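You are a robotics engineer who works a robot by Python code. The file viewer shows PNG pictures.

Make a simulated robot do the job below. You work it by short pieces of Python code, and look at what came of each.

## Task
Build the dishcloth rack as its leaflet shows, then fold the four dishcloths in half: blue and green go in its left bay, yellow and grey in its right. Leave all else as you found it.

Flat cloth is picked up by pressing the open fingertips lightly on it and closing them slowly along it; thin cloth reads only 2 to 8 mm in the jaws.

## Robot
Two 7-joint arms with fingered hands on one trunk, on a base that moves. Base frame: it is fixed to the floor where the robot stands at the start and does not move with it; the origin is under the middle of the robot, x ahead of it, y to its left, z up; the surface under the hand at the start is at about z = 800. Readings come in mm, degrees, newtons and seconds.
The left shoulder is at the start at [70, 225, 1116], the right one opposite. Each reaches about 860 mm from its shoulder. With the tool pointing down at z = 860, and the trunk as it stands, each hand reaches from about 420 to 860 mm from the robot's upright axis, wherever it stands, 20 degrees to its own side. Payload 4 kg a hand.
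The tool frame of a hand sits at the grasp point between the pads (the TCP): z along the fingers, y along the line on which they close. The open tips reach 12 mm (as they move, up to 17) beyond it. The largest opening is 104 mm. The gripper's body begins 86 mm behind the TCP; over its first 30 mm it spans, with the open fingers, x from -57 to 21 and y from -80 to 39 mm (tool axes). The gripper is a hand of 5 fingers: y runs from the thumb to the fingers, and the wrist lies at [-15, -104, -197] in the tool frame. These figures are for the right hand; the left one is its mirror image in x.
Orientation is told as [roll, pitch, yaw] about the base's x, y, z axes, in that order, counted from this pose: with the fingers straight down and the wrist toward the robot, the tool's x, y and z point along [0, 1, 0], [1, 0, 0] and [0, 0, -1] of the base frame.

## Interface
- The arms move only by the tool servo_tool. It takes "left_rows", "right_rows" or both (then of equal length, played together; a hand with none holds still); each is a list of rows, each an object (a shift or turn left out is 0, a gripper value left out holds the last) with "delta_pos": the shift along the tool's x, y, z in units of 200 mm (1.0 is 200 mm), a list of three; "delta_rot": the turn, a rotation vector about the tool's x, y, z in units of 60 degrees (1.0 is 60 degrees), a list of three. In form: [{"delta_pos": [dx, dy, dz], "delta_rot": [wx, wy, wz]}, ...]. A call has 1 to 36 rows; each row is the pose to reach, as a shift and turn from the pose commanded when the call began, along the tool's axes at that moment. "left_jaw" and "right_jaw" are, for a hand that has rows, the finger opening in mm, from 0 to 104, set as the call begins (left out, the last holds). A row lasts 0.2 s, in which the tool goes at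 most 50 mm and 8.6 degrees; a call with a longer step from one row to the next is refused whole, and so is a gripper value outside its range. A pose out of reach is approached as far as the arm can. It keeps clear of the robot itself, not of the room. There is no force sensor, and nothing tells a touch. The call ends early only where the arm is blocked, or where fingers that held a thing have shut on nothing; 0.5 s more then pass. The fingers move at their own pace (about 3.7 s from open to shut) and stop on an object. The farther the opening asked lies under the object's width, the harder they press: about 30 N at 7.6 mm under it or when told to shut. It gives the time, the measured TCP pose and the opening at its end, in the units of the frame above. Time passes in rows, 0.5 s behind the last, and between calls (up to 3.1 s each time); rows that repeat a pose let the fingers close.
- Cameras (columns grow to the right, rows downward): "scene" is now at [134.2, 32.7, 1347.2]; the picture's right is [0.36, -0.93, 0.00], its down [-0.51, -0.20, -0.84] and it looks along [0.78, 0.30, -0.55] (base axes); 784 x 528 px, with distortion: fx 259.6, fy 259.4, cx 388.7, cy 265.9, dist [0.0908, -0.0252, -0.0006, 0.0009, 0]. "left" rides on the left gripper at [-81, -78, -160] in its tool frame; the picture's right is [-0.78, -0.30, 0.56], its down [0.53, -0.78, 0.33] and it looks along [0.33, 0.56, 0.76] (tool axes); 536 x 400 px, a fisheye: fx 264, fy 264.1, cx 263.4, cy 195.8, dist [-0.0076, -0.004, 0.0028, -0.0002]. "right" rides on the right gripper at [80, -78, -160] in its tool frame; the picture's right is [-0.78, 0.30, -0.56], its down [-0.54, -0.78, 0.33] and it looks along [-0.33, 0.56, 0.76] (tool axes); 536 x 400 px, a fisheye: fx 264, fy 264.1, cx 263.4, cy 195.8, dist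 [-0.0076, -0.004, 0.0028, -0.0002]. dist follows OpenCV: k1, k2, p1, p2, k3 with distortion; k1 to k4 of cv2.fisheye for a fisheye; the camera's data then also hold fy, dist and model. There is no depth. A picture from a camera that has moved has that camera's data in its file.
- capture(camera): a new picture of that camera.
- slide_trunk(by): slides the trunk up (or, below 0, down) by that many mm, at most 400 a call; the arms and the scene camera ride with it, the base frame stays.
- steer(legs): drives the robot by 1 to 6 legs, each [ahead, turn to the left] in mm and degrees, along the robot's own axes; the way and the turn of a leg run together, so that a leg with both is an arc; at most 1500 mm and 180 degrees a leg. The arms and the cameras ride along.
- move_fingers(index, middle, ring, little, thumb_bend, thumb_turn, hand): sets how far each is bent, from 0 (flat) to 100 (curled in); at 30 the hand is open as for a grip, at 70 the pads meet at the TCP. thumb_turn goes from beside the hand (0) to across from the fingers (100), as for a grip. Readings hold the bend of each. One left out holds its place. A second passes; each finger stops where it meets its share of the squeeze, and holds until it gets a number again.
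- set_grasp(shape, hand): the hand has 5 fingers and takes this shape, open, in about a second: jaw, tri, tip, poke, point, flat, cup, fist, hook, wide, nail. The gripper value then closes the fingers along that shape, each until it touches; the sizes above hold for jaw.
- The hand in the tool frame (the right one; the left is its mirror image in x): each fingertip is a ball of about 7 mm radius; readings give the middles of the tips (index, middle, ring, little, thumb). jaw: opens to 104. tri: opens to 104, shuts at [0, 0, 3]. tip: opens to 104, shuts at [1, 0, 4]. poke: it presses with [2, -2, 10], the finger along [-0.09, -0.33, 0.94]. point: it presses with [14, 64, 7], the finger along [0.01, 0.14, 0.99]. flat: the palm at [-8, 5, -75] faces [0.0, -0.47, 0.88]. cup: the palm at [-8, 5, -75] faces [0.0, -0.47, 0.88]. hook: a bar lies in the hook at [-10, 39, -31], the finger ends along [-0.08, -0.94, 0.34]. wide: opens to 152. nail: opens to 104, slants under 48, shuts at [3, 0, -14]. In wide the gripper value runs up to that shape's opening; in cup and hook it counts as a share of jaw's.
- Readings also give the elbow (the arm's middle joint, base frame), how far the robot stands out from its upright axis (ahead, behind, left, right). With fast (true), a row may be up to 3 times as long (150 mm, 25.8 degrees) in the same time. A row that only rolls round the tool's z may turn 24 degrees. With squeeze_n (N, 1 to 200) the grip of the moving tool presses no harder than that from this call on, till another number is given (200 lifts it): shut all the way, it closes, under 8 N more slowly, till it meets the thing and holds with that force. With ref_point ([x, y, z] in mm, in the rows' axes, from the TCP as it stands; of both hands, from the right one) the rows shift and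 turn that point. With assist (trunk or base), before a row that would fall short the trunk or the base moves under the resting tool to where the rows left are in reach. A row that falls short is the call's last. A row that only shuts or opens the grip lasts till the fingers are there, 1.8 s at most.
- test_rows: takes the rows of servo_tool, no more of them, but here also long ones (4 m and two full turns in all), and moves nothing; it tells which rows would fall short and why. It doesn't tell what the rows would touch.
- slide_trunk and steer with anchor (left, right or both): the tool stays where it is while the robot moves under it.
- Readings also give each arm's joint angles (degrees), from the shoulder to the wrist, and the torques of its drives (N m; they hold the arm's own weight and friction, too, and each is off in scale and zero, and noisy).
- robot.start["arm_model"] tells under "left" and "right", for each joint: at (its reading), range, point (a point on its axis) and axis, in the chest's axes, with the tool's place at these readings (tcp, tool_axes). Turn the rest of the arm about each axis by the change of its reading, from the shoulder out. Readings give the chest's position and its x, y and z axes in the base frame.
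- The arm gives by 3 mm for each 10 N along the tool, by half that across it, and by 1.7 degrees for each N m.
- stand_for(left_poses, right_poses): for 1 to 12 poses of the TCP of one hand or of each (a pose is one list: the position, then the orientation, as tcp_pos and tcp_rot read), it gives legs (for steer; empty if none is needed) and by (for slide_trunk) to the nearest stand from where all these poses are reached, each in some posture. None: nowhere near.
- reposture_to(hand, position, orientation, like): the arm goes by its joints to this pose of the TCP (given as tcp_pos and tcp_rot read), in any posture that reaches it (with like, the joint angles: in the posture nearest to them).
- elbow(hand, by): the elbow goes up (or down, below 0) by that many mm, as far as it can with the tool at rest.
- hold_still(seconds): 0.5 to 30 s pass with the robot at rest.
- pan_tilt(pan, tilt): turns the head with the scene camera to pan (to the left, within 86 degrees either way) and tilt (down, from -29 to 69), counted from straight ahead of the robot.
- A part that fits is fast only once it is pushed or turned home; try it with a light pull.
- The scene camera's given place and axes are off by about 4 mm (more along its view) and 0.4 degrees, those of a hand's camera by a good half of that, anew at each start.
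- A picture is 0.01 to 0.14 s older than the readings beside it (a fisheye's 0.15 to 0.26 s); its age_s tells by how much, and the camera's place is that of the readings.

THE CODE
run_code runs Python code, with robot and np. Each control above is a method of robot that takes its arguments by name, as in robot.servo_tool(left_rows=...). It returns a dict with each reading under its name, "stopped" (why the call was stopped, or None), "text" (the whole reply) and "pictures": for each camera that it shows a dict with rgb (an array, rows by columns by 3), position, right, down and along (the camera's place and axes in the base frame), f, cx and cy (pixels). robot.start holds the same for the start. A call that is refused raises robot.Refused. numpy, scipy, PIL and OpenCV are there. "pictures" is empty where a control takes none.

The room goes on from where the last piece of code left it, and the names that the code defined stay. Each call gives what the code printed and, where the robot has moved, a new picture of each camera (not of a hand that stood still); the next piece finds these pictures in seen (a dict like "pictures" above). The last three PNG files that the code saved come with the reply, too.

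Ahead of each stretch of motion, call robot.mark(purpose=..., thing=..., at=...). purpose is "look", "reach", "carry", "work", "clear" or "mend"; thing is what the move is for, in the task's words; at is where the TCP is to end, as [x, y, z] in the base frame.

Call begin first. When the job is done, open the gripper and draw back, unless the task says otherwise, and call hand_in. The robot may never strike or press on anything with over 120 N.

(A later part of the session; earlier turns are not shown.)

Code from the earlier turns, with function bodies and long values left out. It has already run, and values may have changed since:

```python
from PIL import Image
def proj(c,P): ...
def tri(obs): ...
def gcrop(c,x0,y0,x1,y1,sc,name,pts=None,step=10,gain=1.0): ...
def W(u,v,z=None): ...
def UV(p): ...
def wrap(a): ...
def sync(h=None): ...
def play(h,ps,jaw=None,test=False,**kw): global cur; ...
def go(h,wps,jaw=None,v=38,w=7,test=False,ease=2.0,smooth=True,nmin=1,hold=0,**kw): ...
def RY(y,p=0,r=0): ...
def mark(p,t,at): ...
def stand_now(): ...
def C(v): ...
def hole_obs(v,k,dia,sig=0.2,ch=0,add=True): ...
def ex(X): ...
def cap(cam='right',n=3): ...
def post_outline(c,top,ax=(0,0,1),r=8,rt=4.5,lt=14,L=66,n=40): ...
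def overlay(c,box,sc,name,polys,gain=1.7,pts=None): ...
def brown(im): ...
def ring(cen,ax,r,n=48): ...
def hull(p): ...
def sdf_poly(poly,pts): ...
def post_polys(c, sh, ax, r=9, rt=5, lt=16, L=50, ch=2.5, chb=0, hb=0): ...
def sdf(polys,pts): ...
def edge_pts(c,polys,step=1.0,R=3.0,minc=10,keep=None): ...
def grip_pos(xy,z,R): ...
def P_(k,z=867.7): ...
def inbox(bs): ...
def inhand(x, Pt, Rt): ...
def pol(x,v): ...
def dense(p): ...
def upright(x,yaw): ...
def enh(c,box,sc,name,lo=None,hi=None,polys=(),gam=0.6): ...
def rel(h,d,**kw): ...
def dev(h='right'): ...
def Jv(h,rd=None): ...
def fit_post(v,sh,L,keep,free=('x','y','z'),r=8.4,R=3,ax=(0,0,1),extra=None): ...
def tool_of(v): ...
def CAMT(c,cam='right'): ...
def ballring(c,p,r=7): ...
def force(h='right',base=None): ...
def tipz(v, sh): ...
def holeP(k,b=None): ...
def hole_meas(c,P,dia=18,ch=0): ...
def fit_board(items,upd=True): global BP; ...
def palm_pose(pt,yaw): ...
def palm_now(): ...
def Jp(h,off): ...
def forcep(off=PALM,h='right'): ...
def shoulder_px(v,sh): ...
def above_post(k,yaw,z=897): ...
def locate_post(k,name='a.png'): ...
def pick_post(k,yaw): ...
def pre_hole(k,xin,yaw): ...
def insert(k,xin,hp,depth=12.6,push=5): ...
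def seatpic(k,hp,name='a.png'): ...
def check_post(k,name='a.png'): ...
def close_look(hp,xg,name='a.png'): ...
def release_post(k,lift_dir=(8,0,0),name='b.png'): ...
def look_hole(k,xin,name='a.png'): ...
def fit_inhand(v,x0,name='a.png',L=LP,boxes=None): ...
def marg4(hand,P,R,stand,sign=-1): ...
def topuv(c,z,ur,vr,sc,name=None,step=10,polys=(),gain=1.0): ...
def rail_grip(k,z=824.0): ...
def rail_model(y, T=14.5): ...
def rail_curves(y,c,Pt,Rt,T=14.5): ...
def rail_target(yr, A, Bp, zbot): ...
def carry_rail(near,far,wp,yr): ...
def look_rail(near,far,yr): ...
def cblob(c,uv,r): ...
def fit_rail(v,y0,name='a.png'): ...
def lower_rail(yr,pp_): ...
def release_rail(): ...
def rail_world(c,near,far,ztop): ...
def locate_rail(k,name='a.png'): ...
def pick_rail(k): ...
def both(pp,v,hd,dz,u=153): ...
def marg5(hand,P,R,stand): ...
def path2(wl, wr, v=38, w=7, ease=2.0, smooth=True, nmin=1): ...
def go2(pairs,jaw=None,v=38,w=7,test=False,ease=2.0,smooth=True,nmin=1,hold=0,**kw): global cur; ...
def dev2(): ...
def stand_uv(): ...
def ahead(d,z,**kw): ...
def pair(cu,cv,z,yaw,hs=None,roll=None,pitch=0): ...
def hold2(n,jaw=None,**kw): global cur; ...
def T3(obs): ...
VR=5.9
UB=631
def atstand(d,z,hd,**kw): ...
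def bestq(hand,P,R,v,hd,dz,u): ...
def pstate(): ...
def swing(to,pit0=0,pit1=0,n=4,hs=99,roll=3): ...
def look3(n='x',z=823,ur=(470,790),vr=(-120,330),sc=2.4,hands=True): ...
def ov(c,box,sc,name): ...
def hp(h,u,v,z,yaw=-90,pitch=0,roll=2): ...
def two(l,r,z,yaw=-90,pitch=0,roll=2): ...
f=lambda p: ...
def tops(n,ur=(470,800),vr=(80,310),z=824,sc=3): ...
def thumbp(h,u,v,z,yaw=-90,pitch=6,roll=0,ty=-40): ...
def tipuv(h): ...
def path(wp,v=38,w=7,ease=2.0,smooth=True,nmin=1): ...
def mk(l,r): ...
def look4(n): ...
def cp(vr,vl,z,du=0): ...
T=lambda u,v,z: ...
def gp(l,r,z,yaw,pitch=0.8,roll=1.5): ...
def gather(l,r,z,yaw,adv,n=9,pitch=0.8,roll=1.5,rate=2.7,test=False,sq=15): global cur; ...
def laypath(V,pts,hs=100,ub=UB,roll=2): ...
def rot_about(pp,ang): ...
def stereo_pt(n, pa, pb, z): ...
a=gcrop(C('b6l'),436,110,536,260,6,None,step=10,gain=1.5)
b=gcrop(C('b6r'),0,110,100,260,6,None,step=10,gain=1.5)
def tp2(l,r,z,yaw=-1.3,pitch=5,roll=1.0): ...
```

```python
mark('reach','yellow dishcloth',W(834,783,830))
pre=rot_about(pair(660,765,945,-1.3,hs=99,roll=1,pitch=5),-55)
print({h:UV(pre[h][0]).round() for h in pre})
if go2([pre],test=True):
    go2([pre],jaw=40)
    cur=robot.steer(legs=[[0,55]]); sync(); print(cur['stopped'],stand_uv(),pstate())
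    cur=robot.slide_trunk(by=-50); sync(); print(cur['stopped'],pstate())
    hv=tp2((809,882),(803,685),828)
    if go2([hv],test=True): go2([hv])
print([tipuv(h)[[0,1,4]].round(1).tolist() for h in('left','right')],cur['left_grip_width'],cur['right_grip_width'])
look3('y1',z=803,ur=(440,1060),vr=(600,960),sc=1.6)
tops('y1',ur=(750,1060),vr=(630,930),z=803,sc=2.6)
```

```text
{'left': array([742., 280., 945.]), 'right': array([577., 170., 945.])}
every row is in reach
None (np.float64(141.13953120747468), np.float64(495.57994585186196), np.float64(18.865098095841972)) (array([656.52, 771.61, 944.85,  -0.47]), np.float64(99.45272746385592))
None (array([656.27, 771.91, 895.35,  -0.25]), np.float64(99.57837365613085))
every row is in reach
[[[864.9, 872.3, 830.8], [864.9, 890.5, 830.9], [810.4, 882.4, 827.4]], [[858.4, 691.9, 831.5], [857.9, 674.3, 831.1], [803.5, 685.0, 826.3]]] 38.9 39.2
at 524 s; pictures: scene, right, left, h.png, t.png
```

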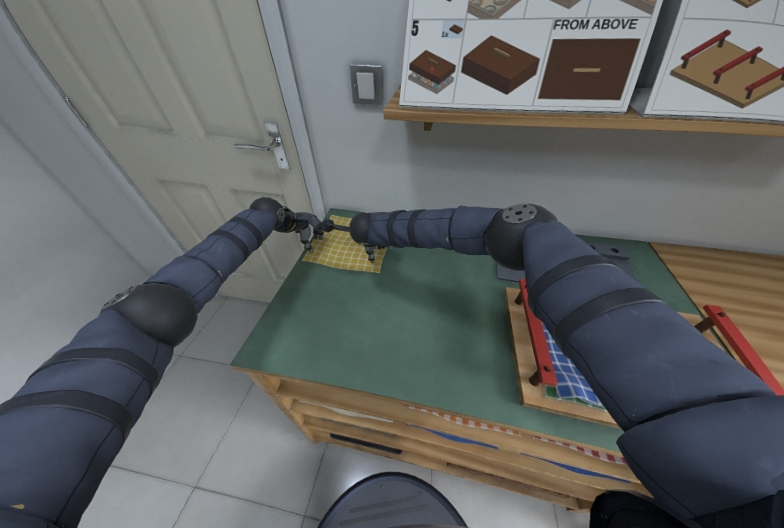

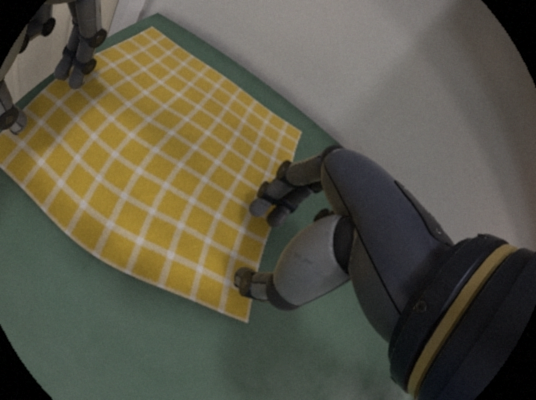

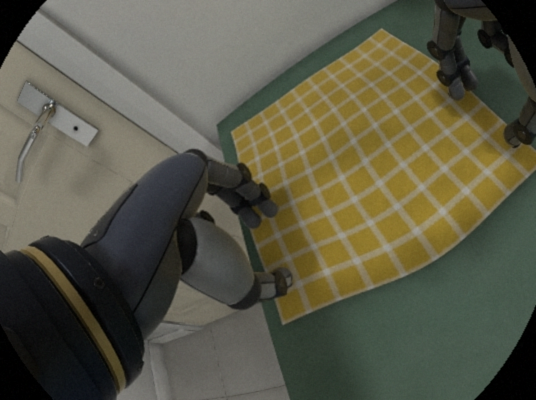

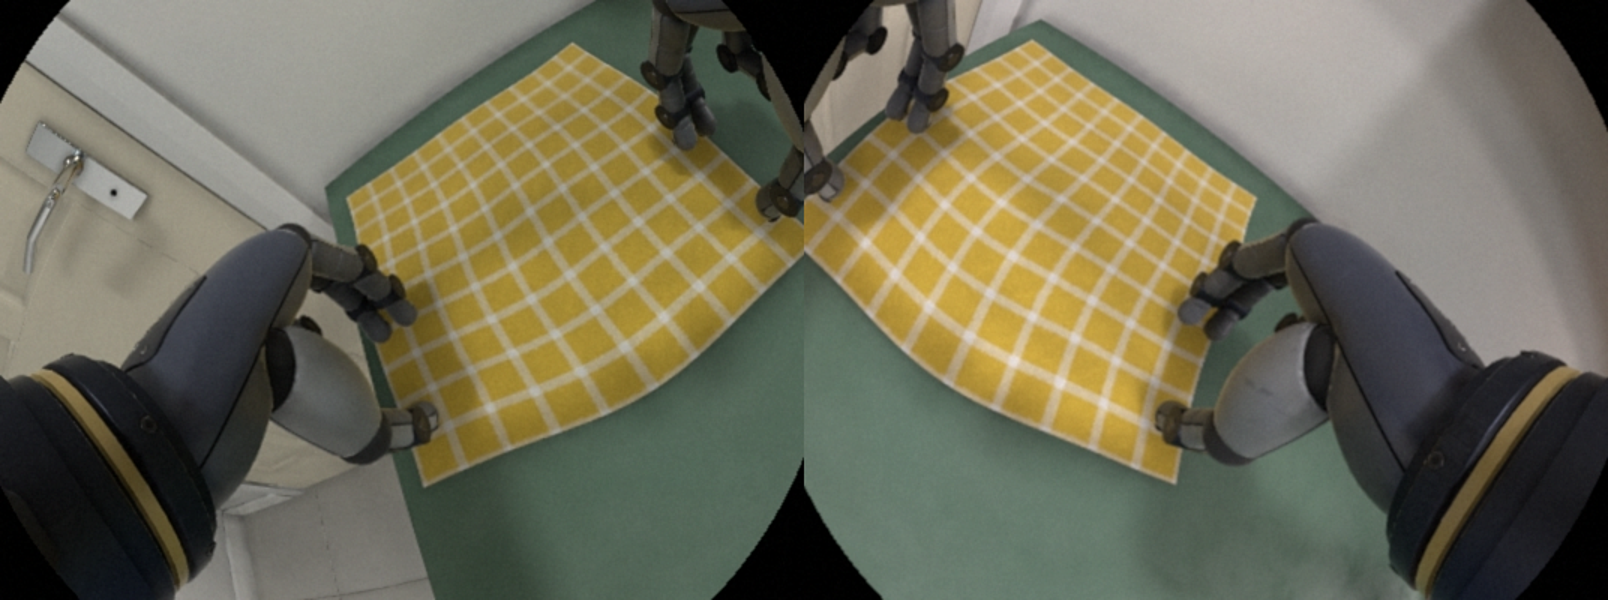

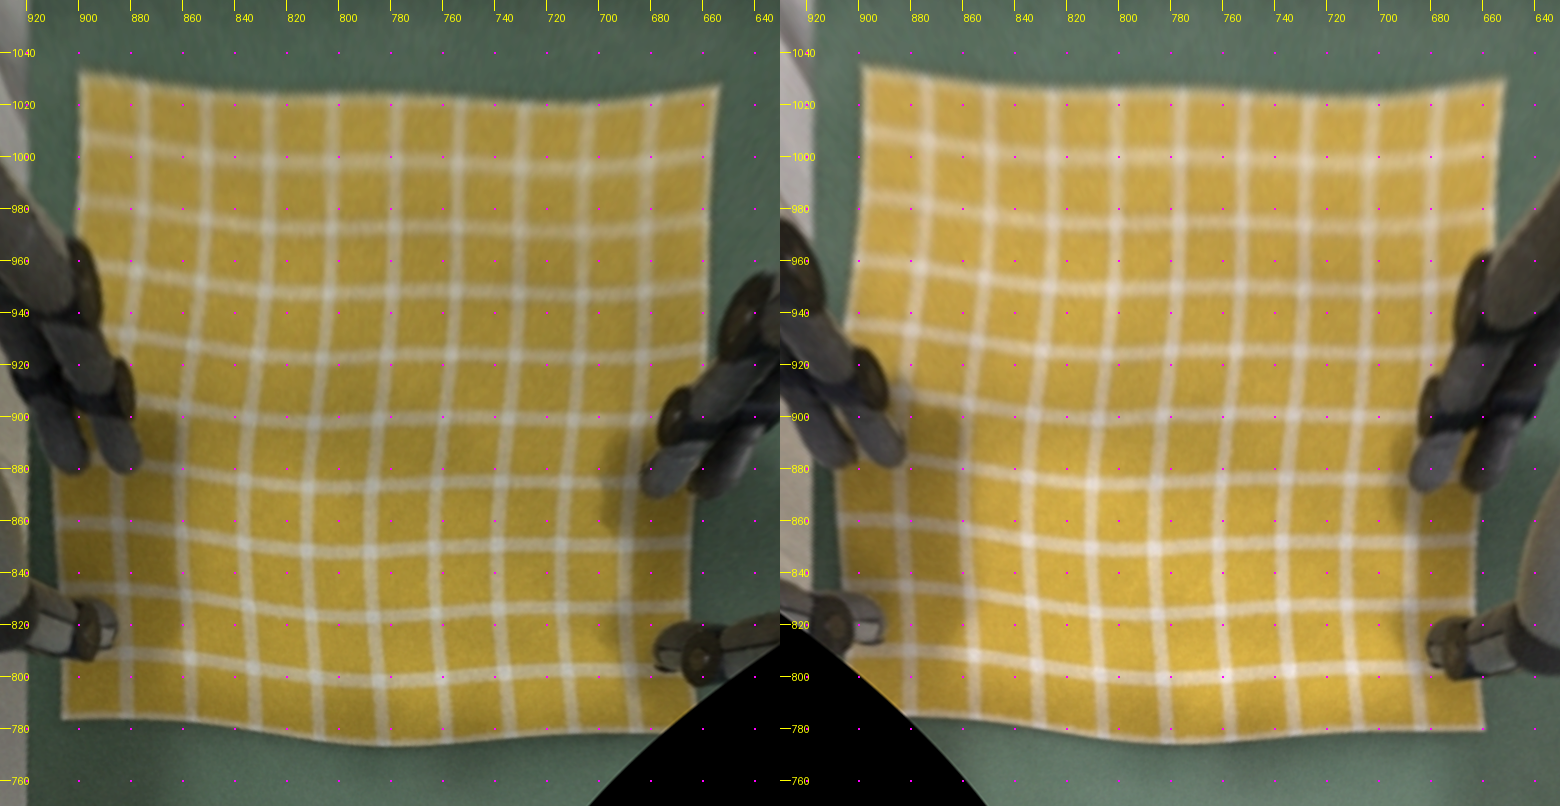

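```python
def dp(k,z=806.3): return tp2((810-k,881-k*30/175),(803.5-k,686-k*30/175),z,pitch=6.5)
mark('reach','yellow dishcloth',W(834,783,812))
go2([dp(0)],v=12)
mark('carry','yellow dishcloth',W(660,753,812))
go2([dp(50)],v=12,smooth=False)
print([tipuv(h)[[0,1,4]].round(1).tolist() for h in('left','right')],cur['left_grip_width'],cur['right_grip_width'])
look3('y2',z=803,ur=(440,1060),vr=(600,960),sc=1.6)
tops('y2',ur=(700,1040),vr=(630,930),z=803,sc=2.6)
```

```text
[[[817.0, 861.7, 813.9], [817.0, 879.9, 814.1], [761.6, 872.5, 810.0]], [[811.1, 684.3, 815.4], [810.6, 666.7, 814.8], [755.0, 677.2, 810.4]]] 41.0 41.8
at 527 s; pictures: scene, right, left, h.png, t.png
```

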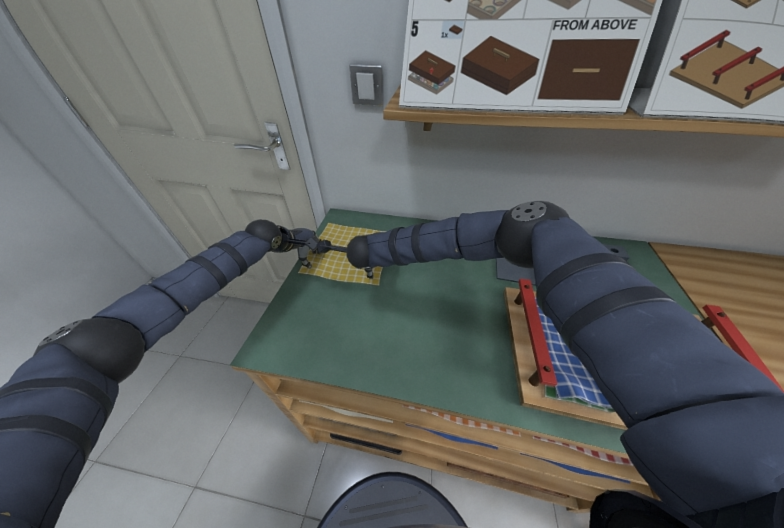

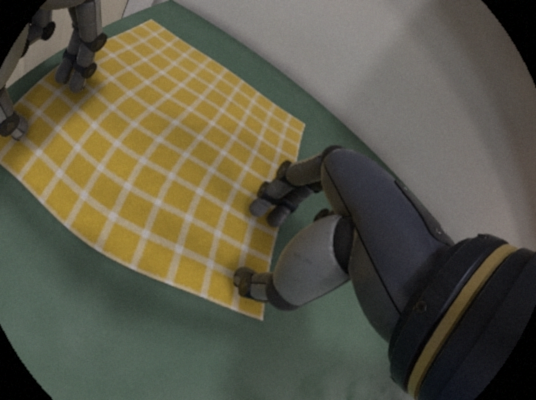

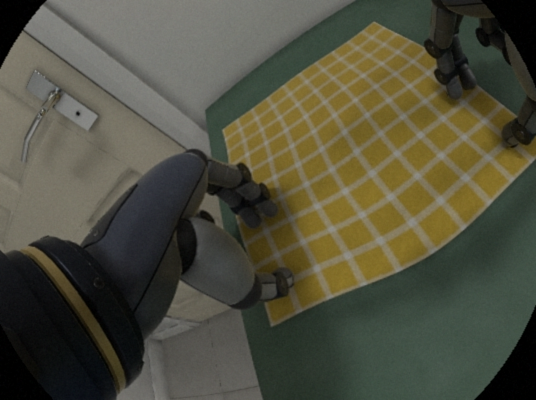

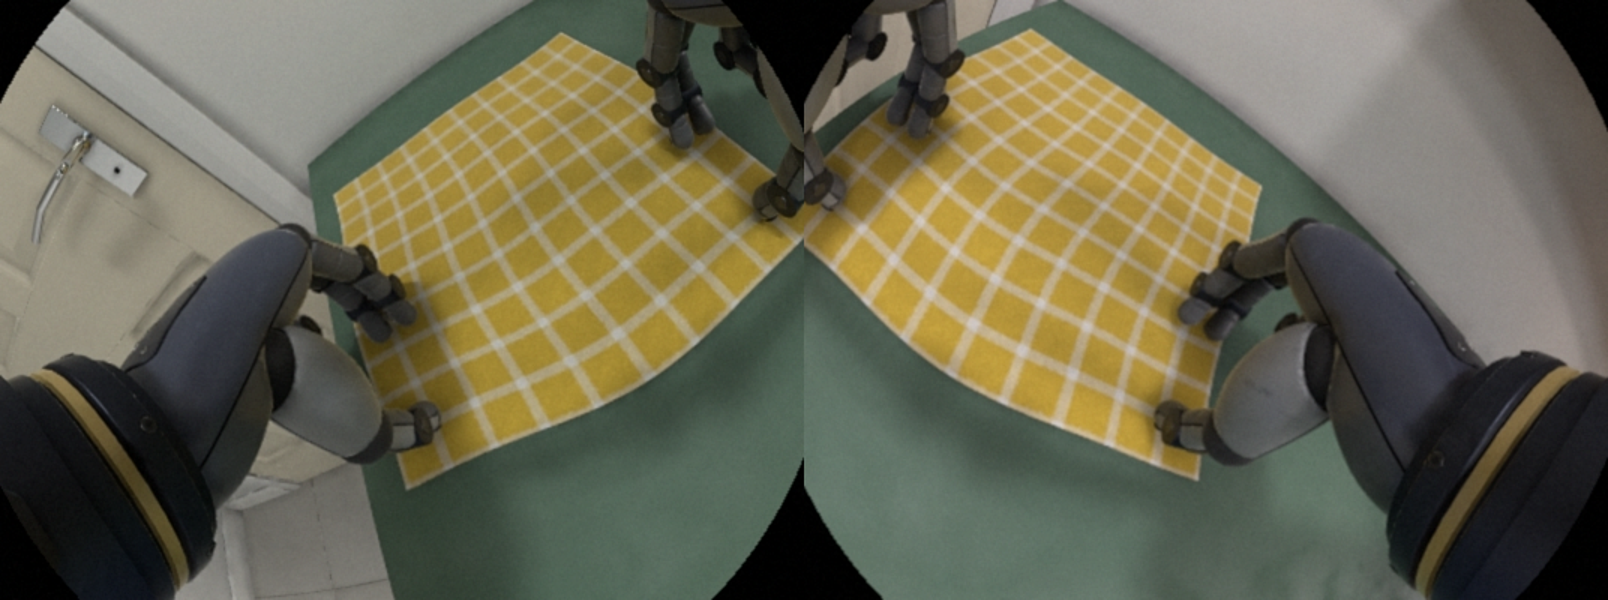

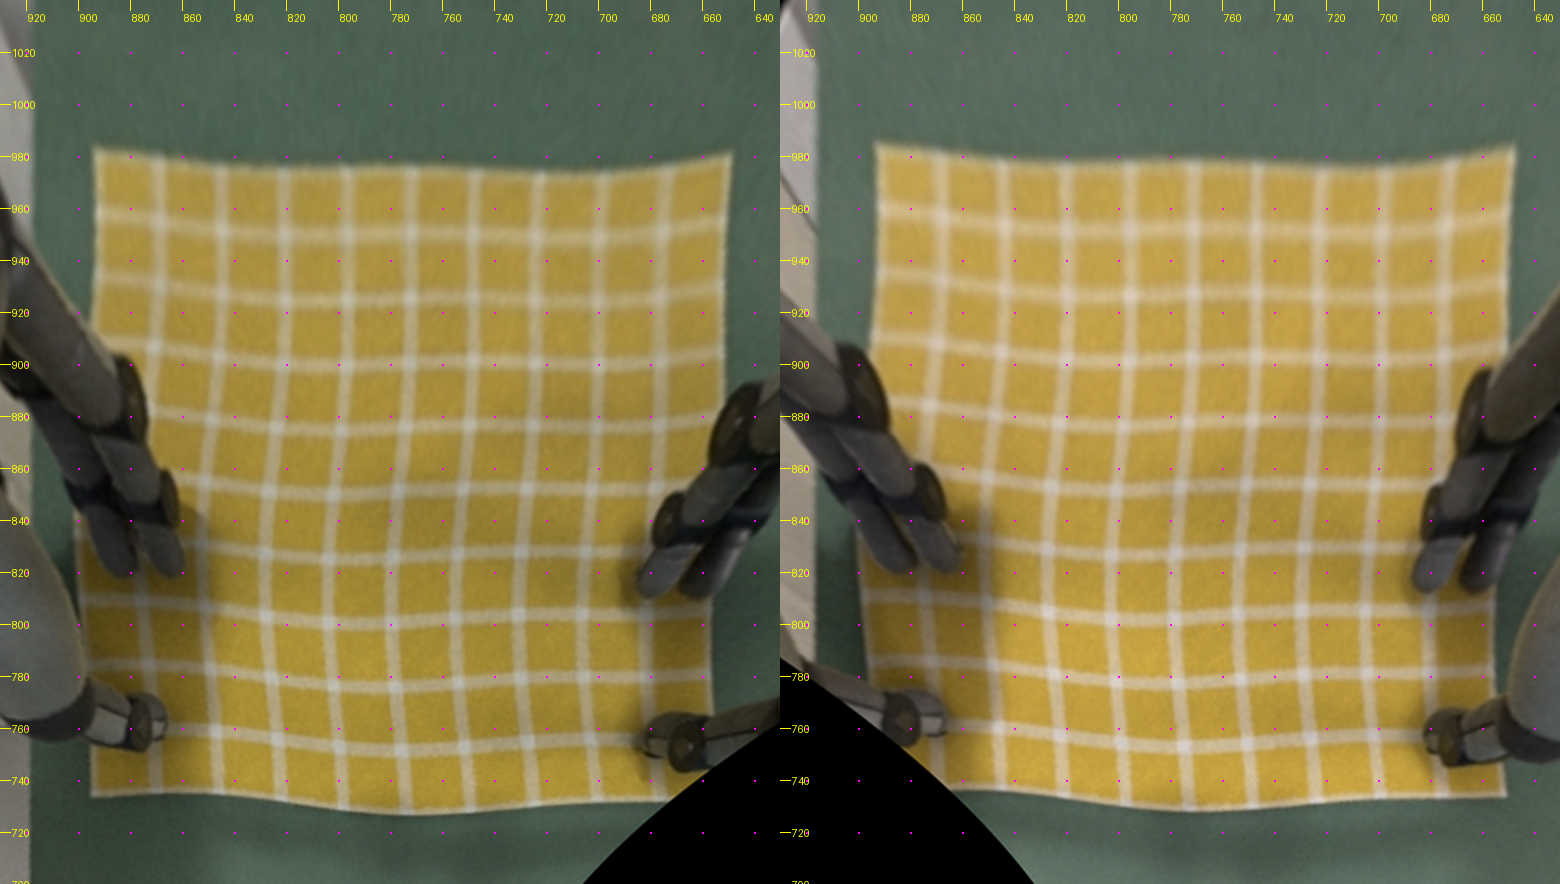

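```python
go2([dp(165)],v=16,smooth=False)
mark('reach','yellow dishcloth',W(743,757,830))
go2([dp(165,822),gp((715,854),(710,657),836,-1.5,pitch=3),gp((746,855),(741,657),830,-1.5)],v=25)
print([tipuv(h)[[0,1,4]].round(1).tolist() for h in('left','right')],cur['left_grip_width'],cur['right_grip_width'])
look3('y3',z=803,ur=(440,1060),vr=(600,960),sc=1.6)
tops('y3',ur=(590,900),vr=(610,910),z=803,sc=2.6)
```

```text
[[[773.7, 845.9, 825.7], [773.8, 864.1, 825.7], [717.5, 855.4, 826.1]], [[769.1, 664.4, 827.4], [768.5, 646.8, 826.8], [712.2, 657.5, 827.6]]] 40.7 41.0
at 531 s; pictures: scene, right, left, h.png, t.png
```

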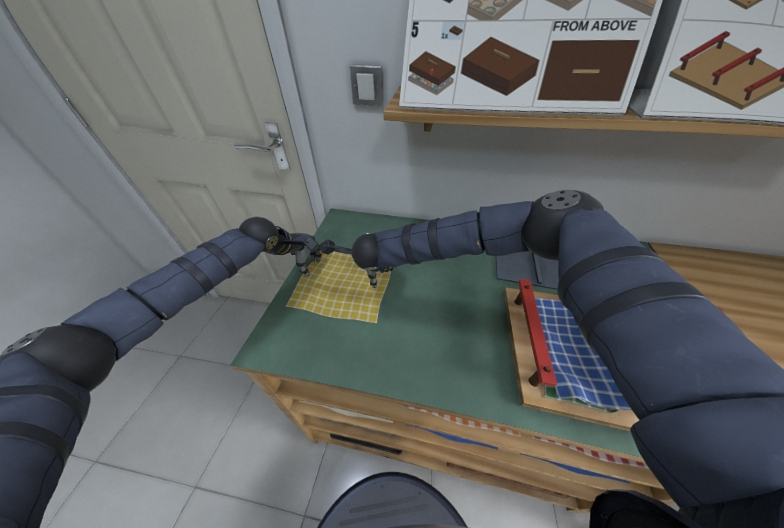

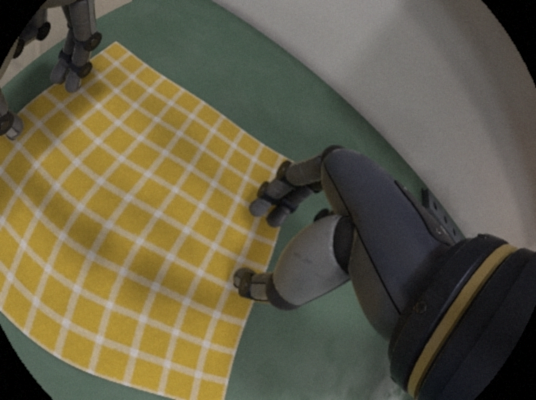

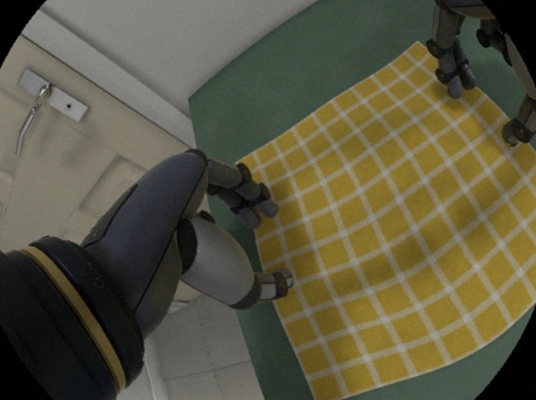

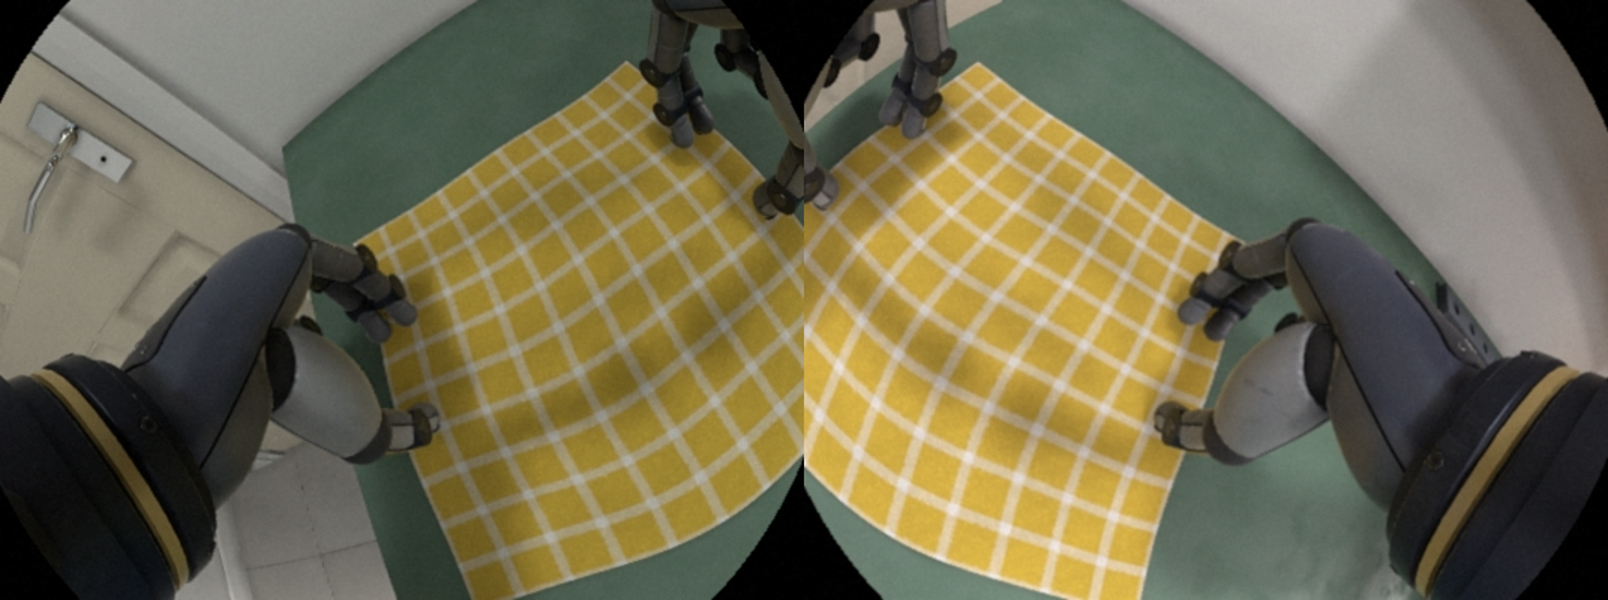

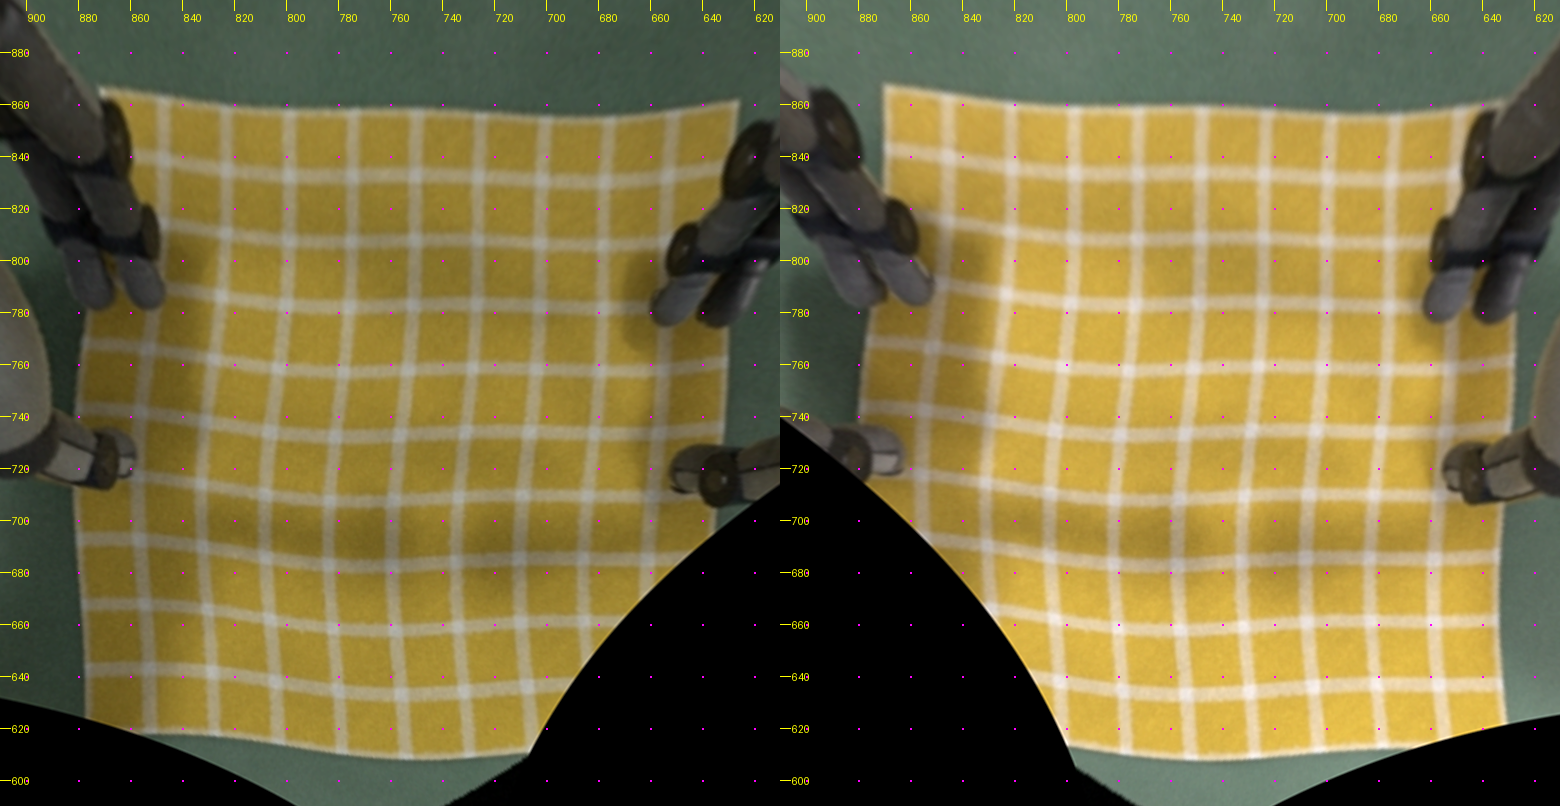

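```python
l=(742,855); r=(734,656); yw=-2.3
mark('reach','yellow dishcloth',W(738,755.5,809))
go2([gp(l,r,818,yw),gp(l,r,808.6,yw)],v=16)
print([tipuv(h)[[0,1,4]].round(1).tolist() for h in('left','right')])
mark('work','yellow dishcloth',W(765,754.5,809))
gather(l,r,808.6,yw,27,n=11)
print(cur['left_grip_width'],cur['right_grip_width'])
print([tipuv(h)[[0,1,4]].round(1).tolist() for h in('left','right')])
look3('y4',z=803,ur=(440,1060),vr=(600,960),sc=1.6)
tops('y4',ur=(590,900),vr=(610,910),z=803,sc=2.6)
```

```text
[[[769.3, 845.1, 808.4], [771.0, 861.8, 808.6], [714.6, 856.2, 808.7]], [[761.3, 663.4, 809.6], [760.5, 645.8, 808.9], [704.4, 657.4, 809.7]]]
0.4 1.1
[[[763.3, 846.0, 809.6], [762.5, 861.6, 808.5], [748.8, 854.1, 809.2]], [[753.3, 662.6, 811.3], [753.0, 645.8, 810.4], [739.9, 656.3, 810.4]]]
at 535 s; pictures: scene, right, left, h.png, t.png
```

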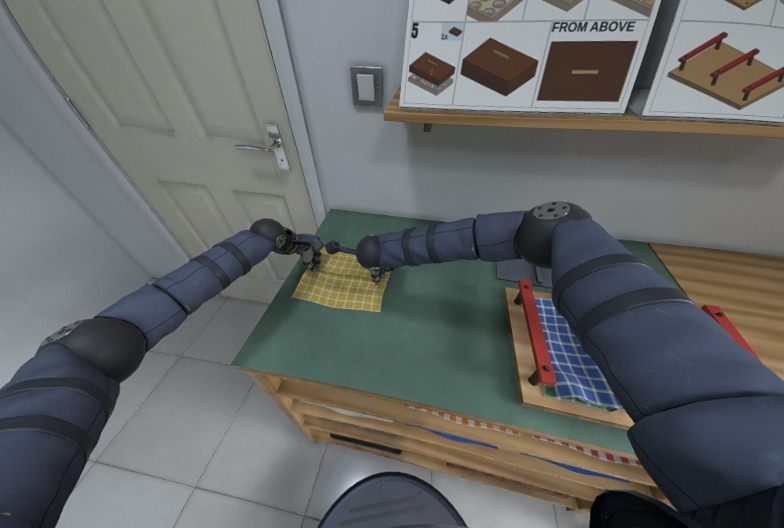

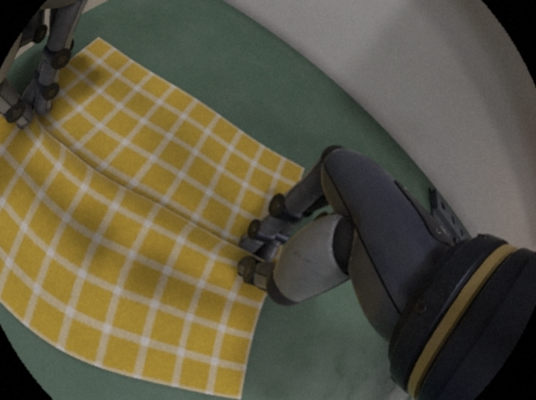

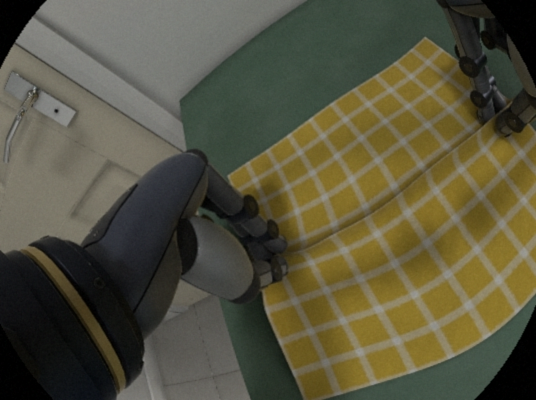

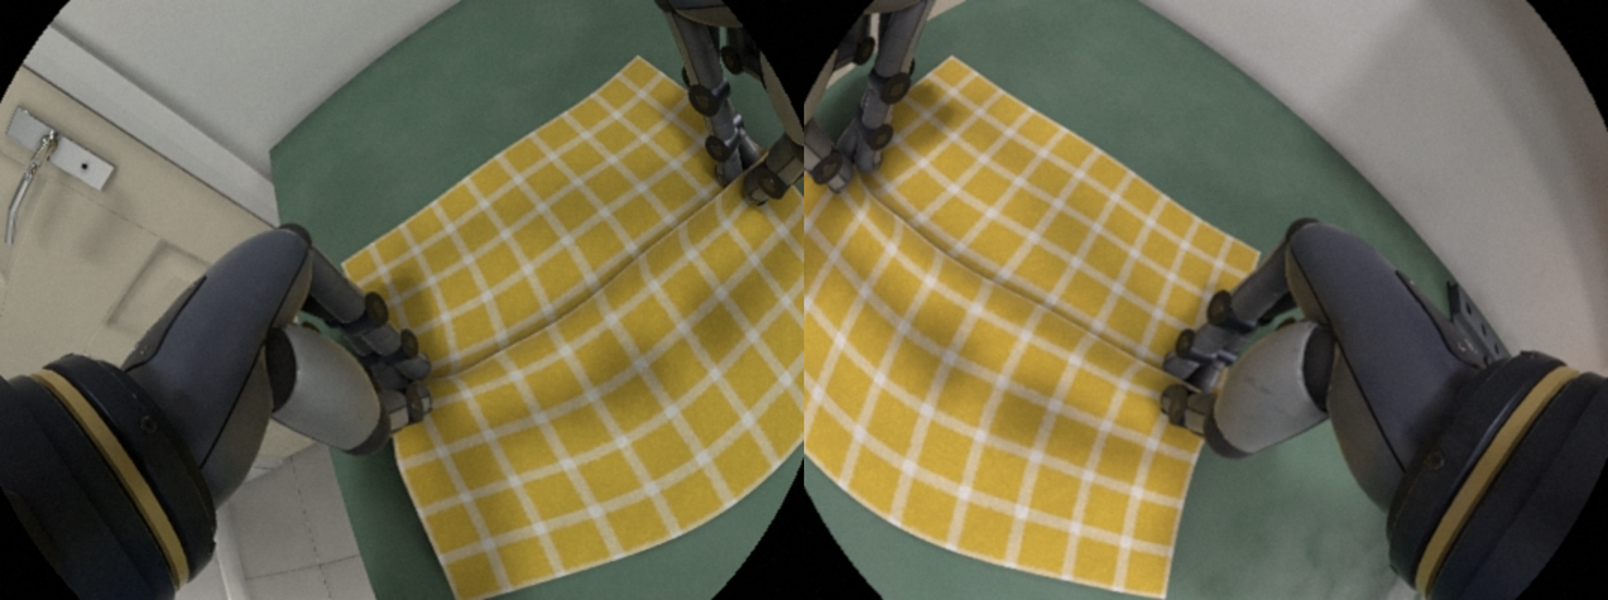

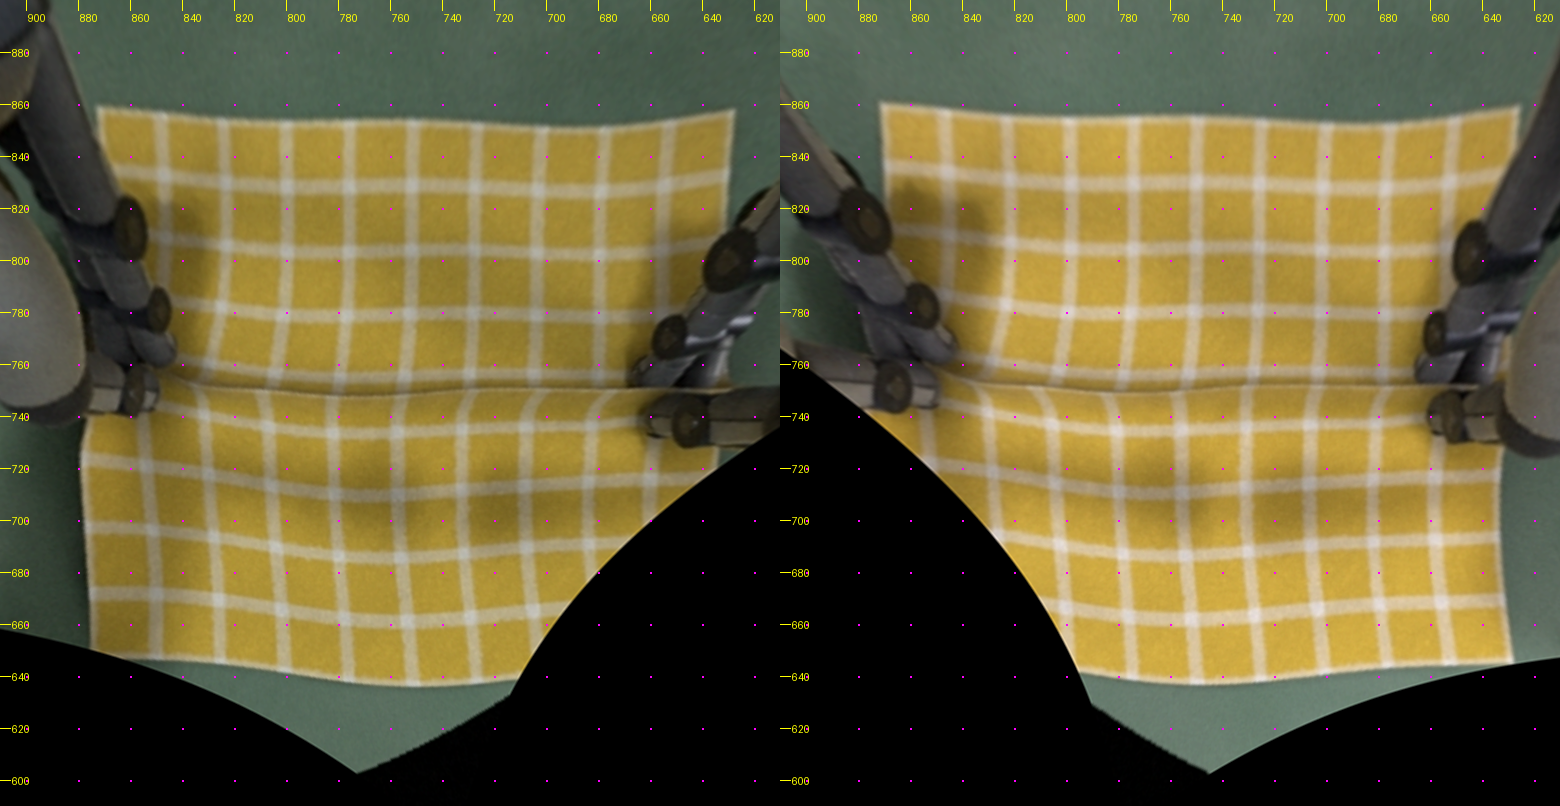

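```python
mark('carry','yellow dishcloth',W(640,760,1020))
pp=[pair(758,755,830,-2.3,hs=99.7,roll=1.5,pitch=.8),pair(753,755,900,-2.3,hs=100,roll=1.5,pitch=2),pair(730,756,965,-4,hs=100,roll=1.5,pitch=3),pair(640,762,1022,-10,hs=100,roll=1.5,pitch=4)]
if go2(pp,test=True): go2(pp,v=20)
print(cur['left_grip_width'],cur['right_grip_width'])
look4('y5')
for hd in (-50,-53,-56):
    print(hd,[both(p,496,hd,50,u=141) for p in laypath(VR,[(56,1022,4),(40,1002,4),(51,948,6),(46,926,9),(12,892,14),(-22,873,18),(-46,865,20),(-10,940,6)],roll=1)])
```

```text
every row is in reach
0.0 0.4
-50 [' 56/ 18', ' 54/ 22', ' 57/ 20', ' 57/ 19', ' 52/ 20', ' 42/ 22', ' 31/ 23', ' 40/ 26']
-53 [' 57/ 18', ' 59/ 20', ' 63/ 19', ' 63/ 18', ' 58/ 18', ' 48/ 19', ' 39/ 21', ' 47/ 22']
-56 [' 58/ 16', ' 60/ 16', ' 63/ 15', ' 67/ 14', ' 62/ 16', ' 53/ 17', ' 45/ 17', ' 52/ 19']
at 540 s; pictures: scene, right, left, h.png, s.png
```

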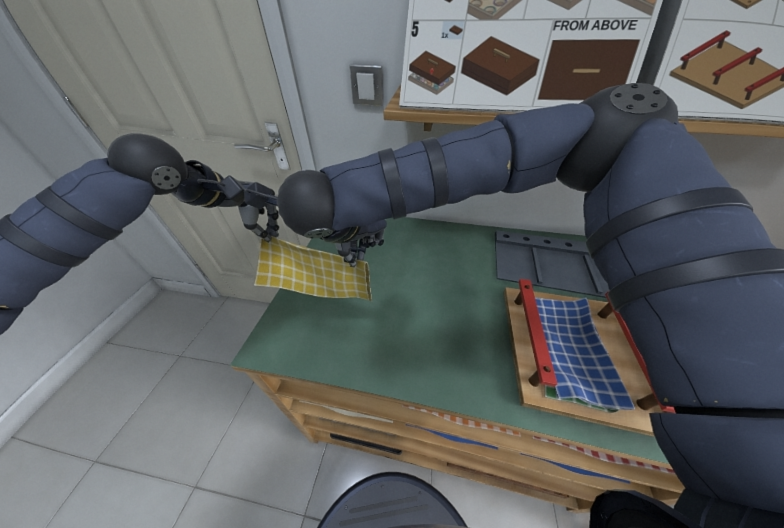

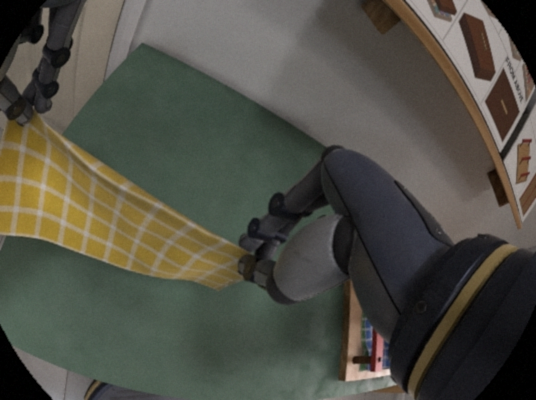

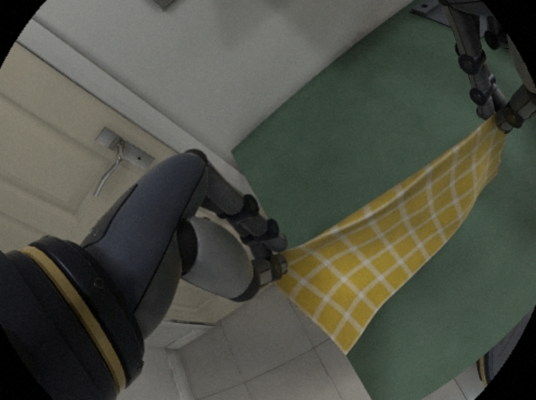

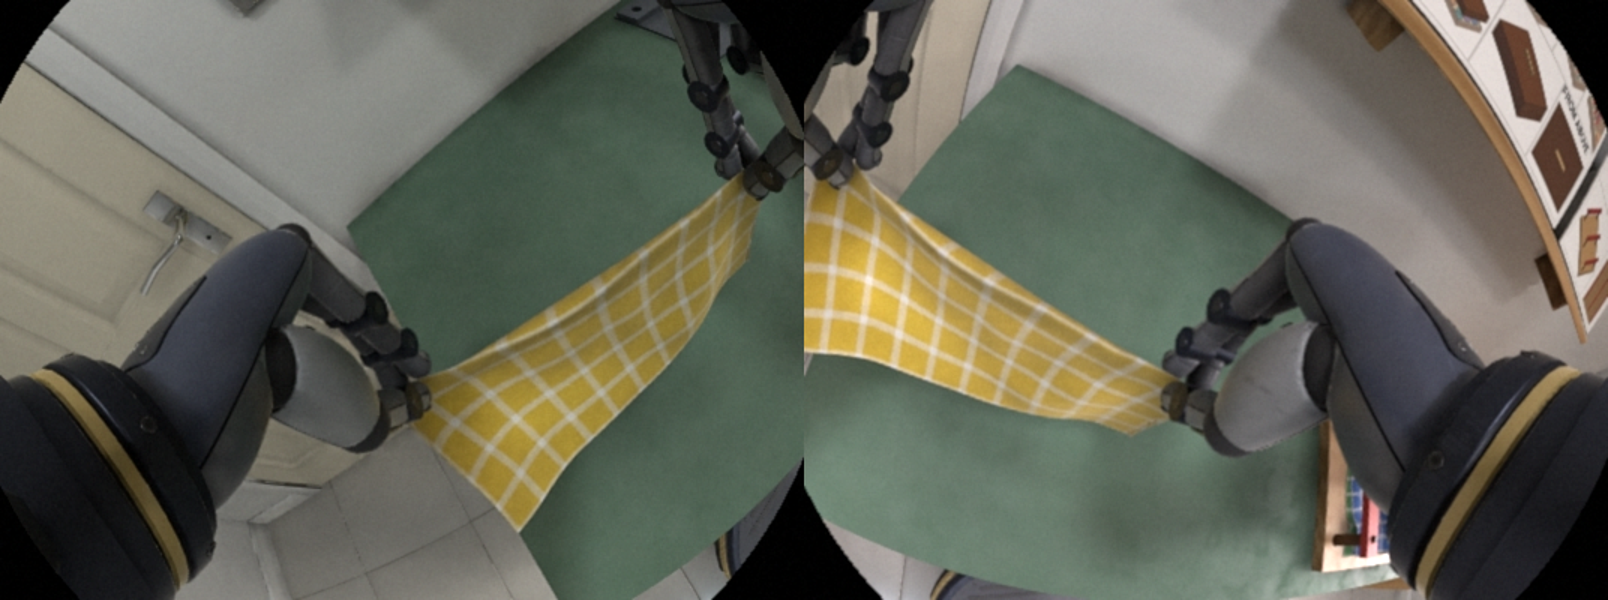

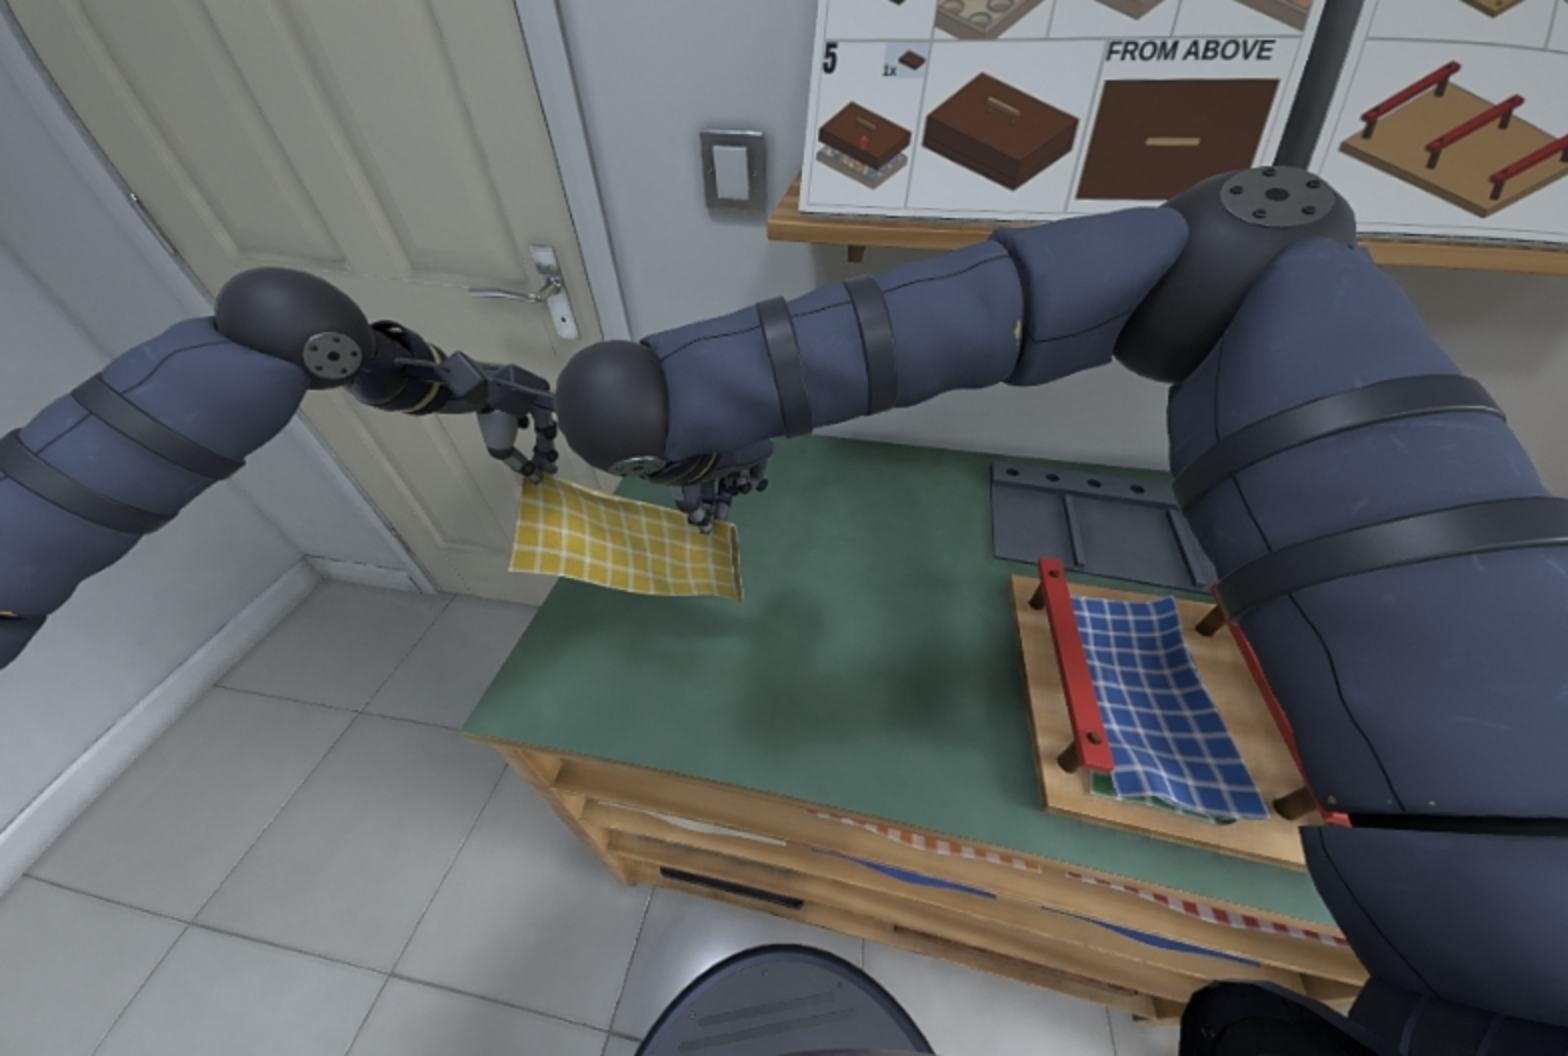

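```python
mark('carry','yellow dishcloth',W(UB,VR+30,1022))
cur=robot.steer(legs=[[0,-70]]); sync(); print(cur['stopped'],stand_uv(),pstate())
sw=swing((UB,VR+30,1022,-90),4,4,hs=99.2,roll=1)
if not cur['stopped'] and go2(sw,test=True):
    go2(sw,v=25,w=5)
print(cur['left_grip_width'],cur['right_grip_width'],pstate())
look4('y6'); tops('y6',ur=(470,800),vr=(-90,150),z=907,sc=3)
```

```text
None (np.float64(140.84544985508816), np.float64(495.6392430539757), np.float64(-49.57750030445562)) (array([ 571.8 ,  129.13, 1021.45,  -78.61]), np.float64(99.90045044943497))
every row is in reach
0.0 0.4 (array([ 631. ,   35.9, 1022. ,  -90. ]), np.float64(99.19999999999999))
at 548 s; pictures: scene, right, left, h.png, s.png, t.png
```

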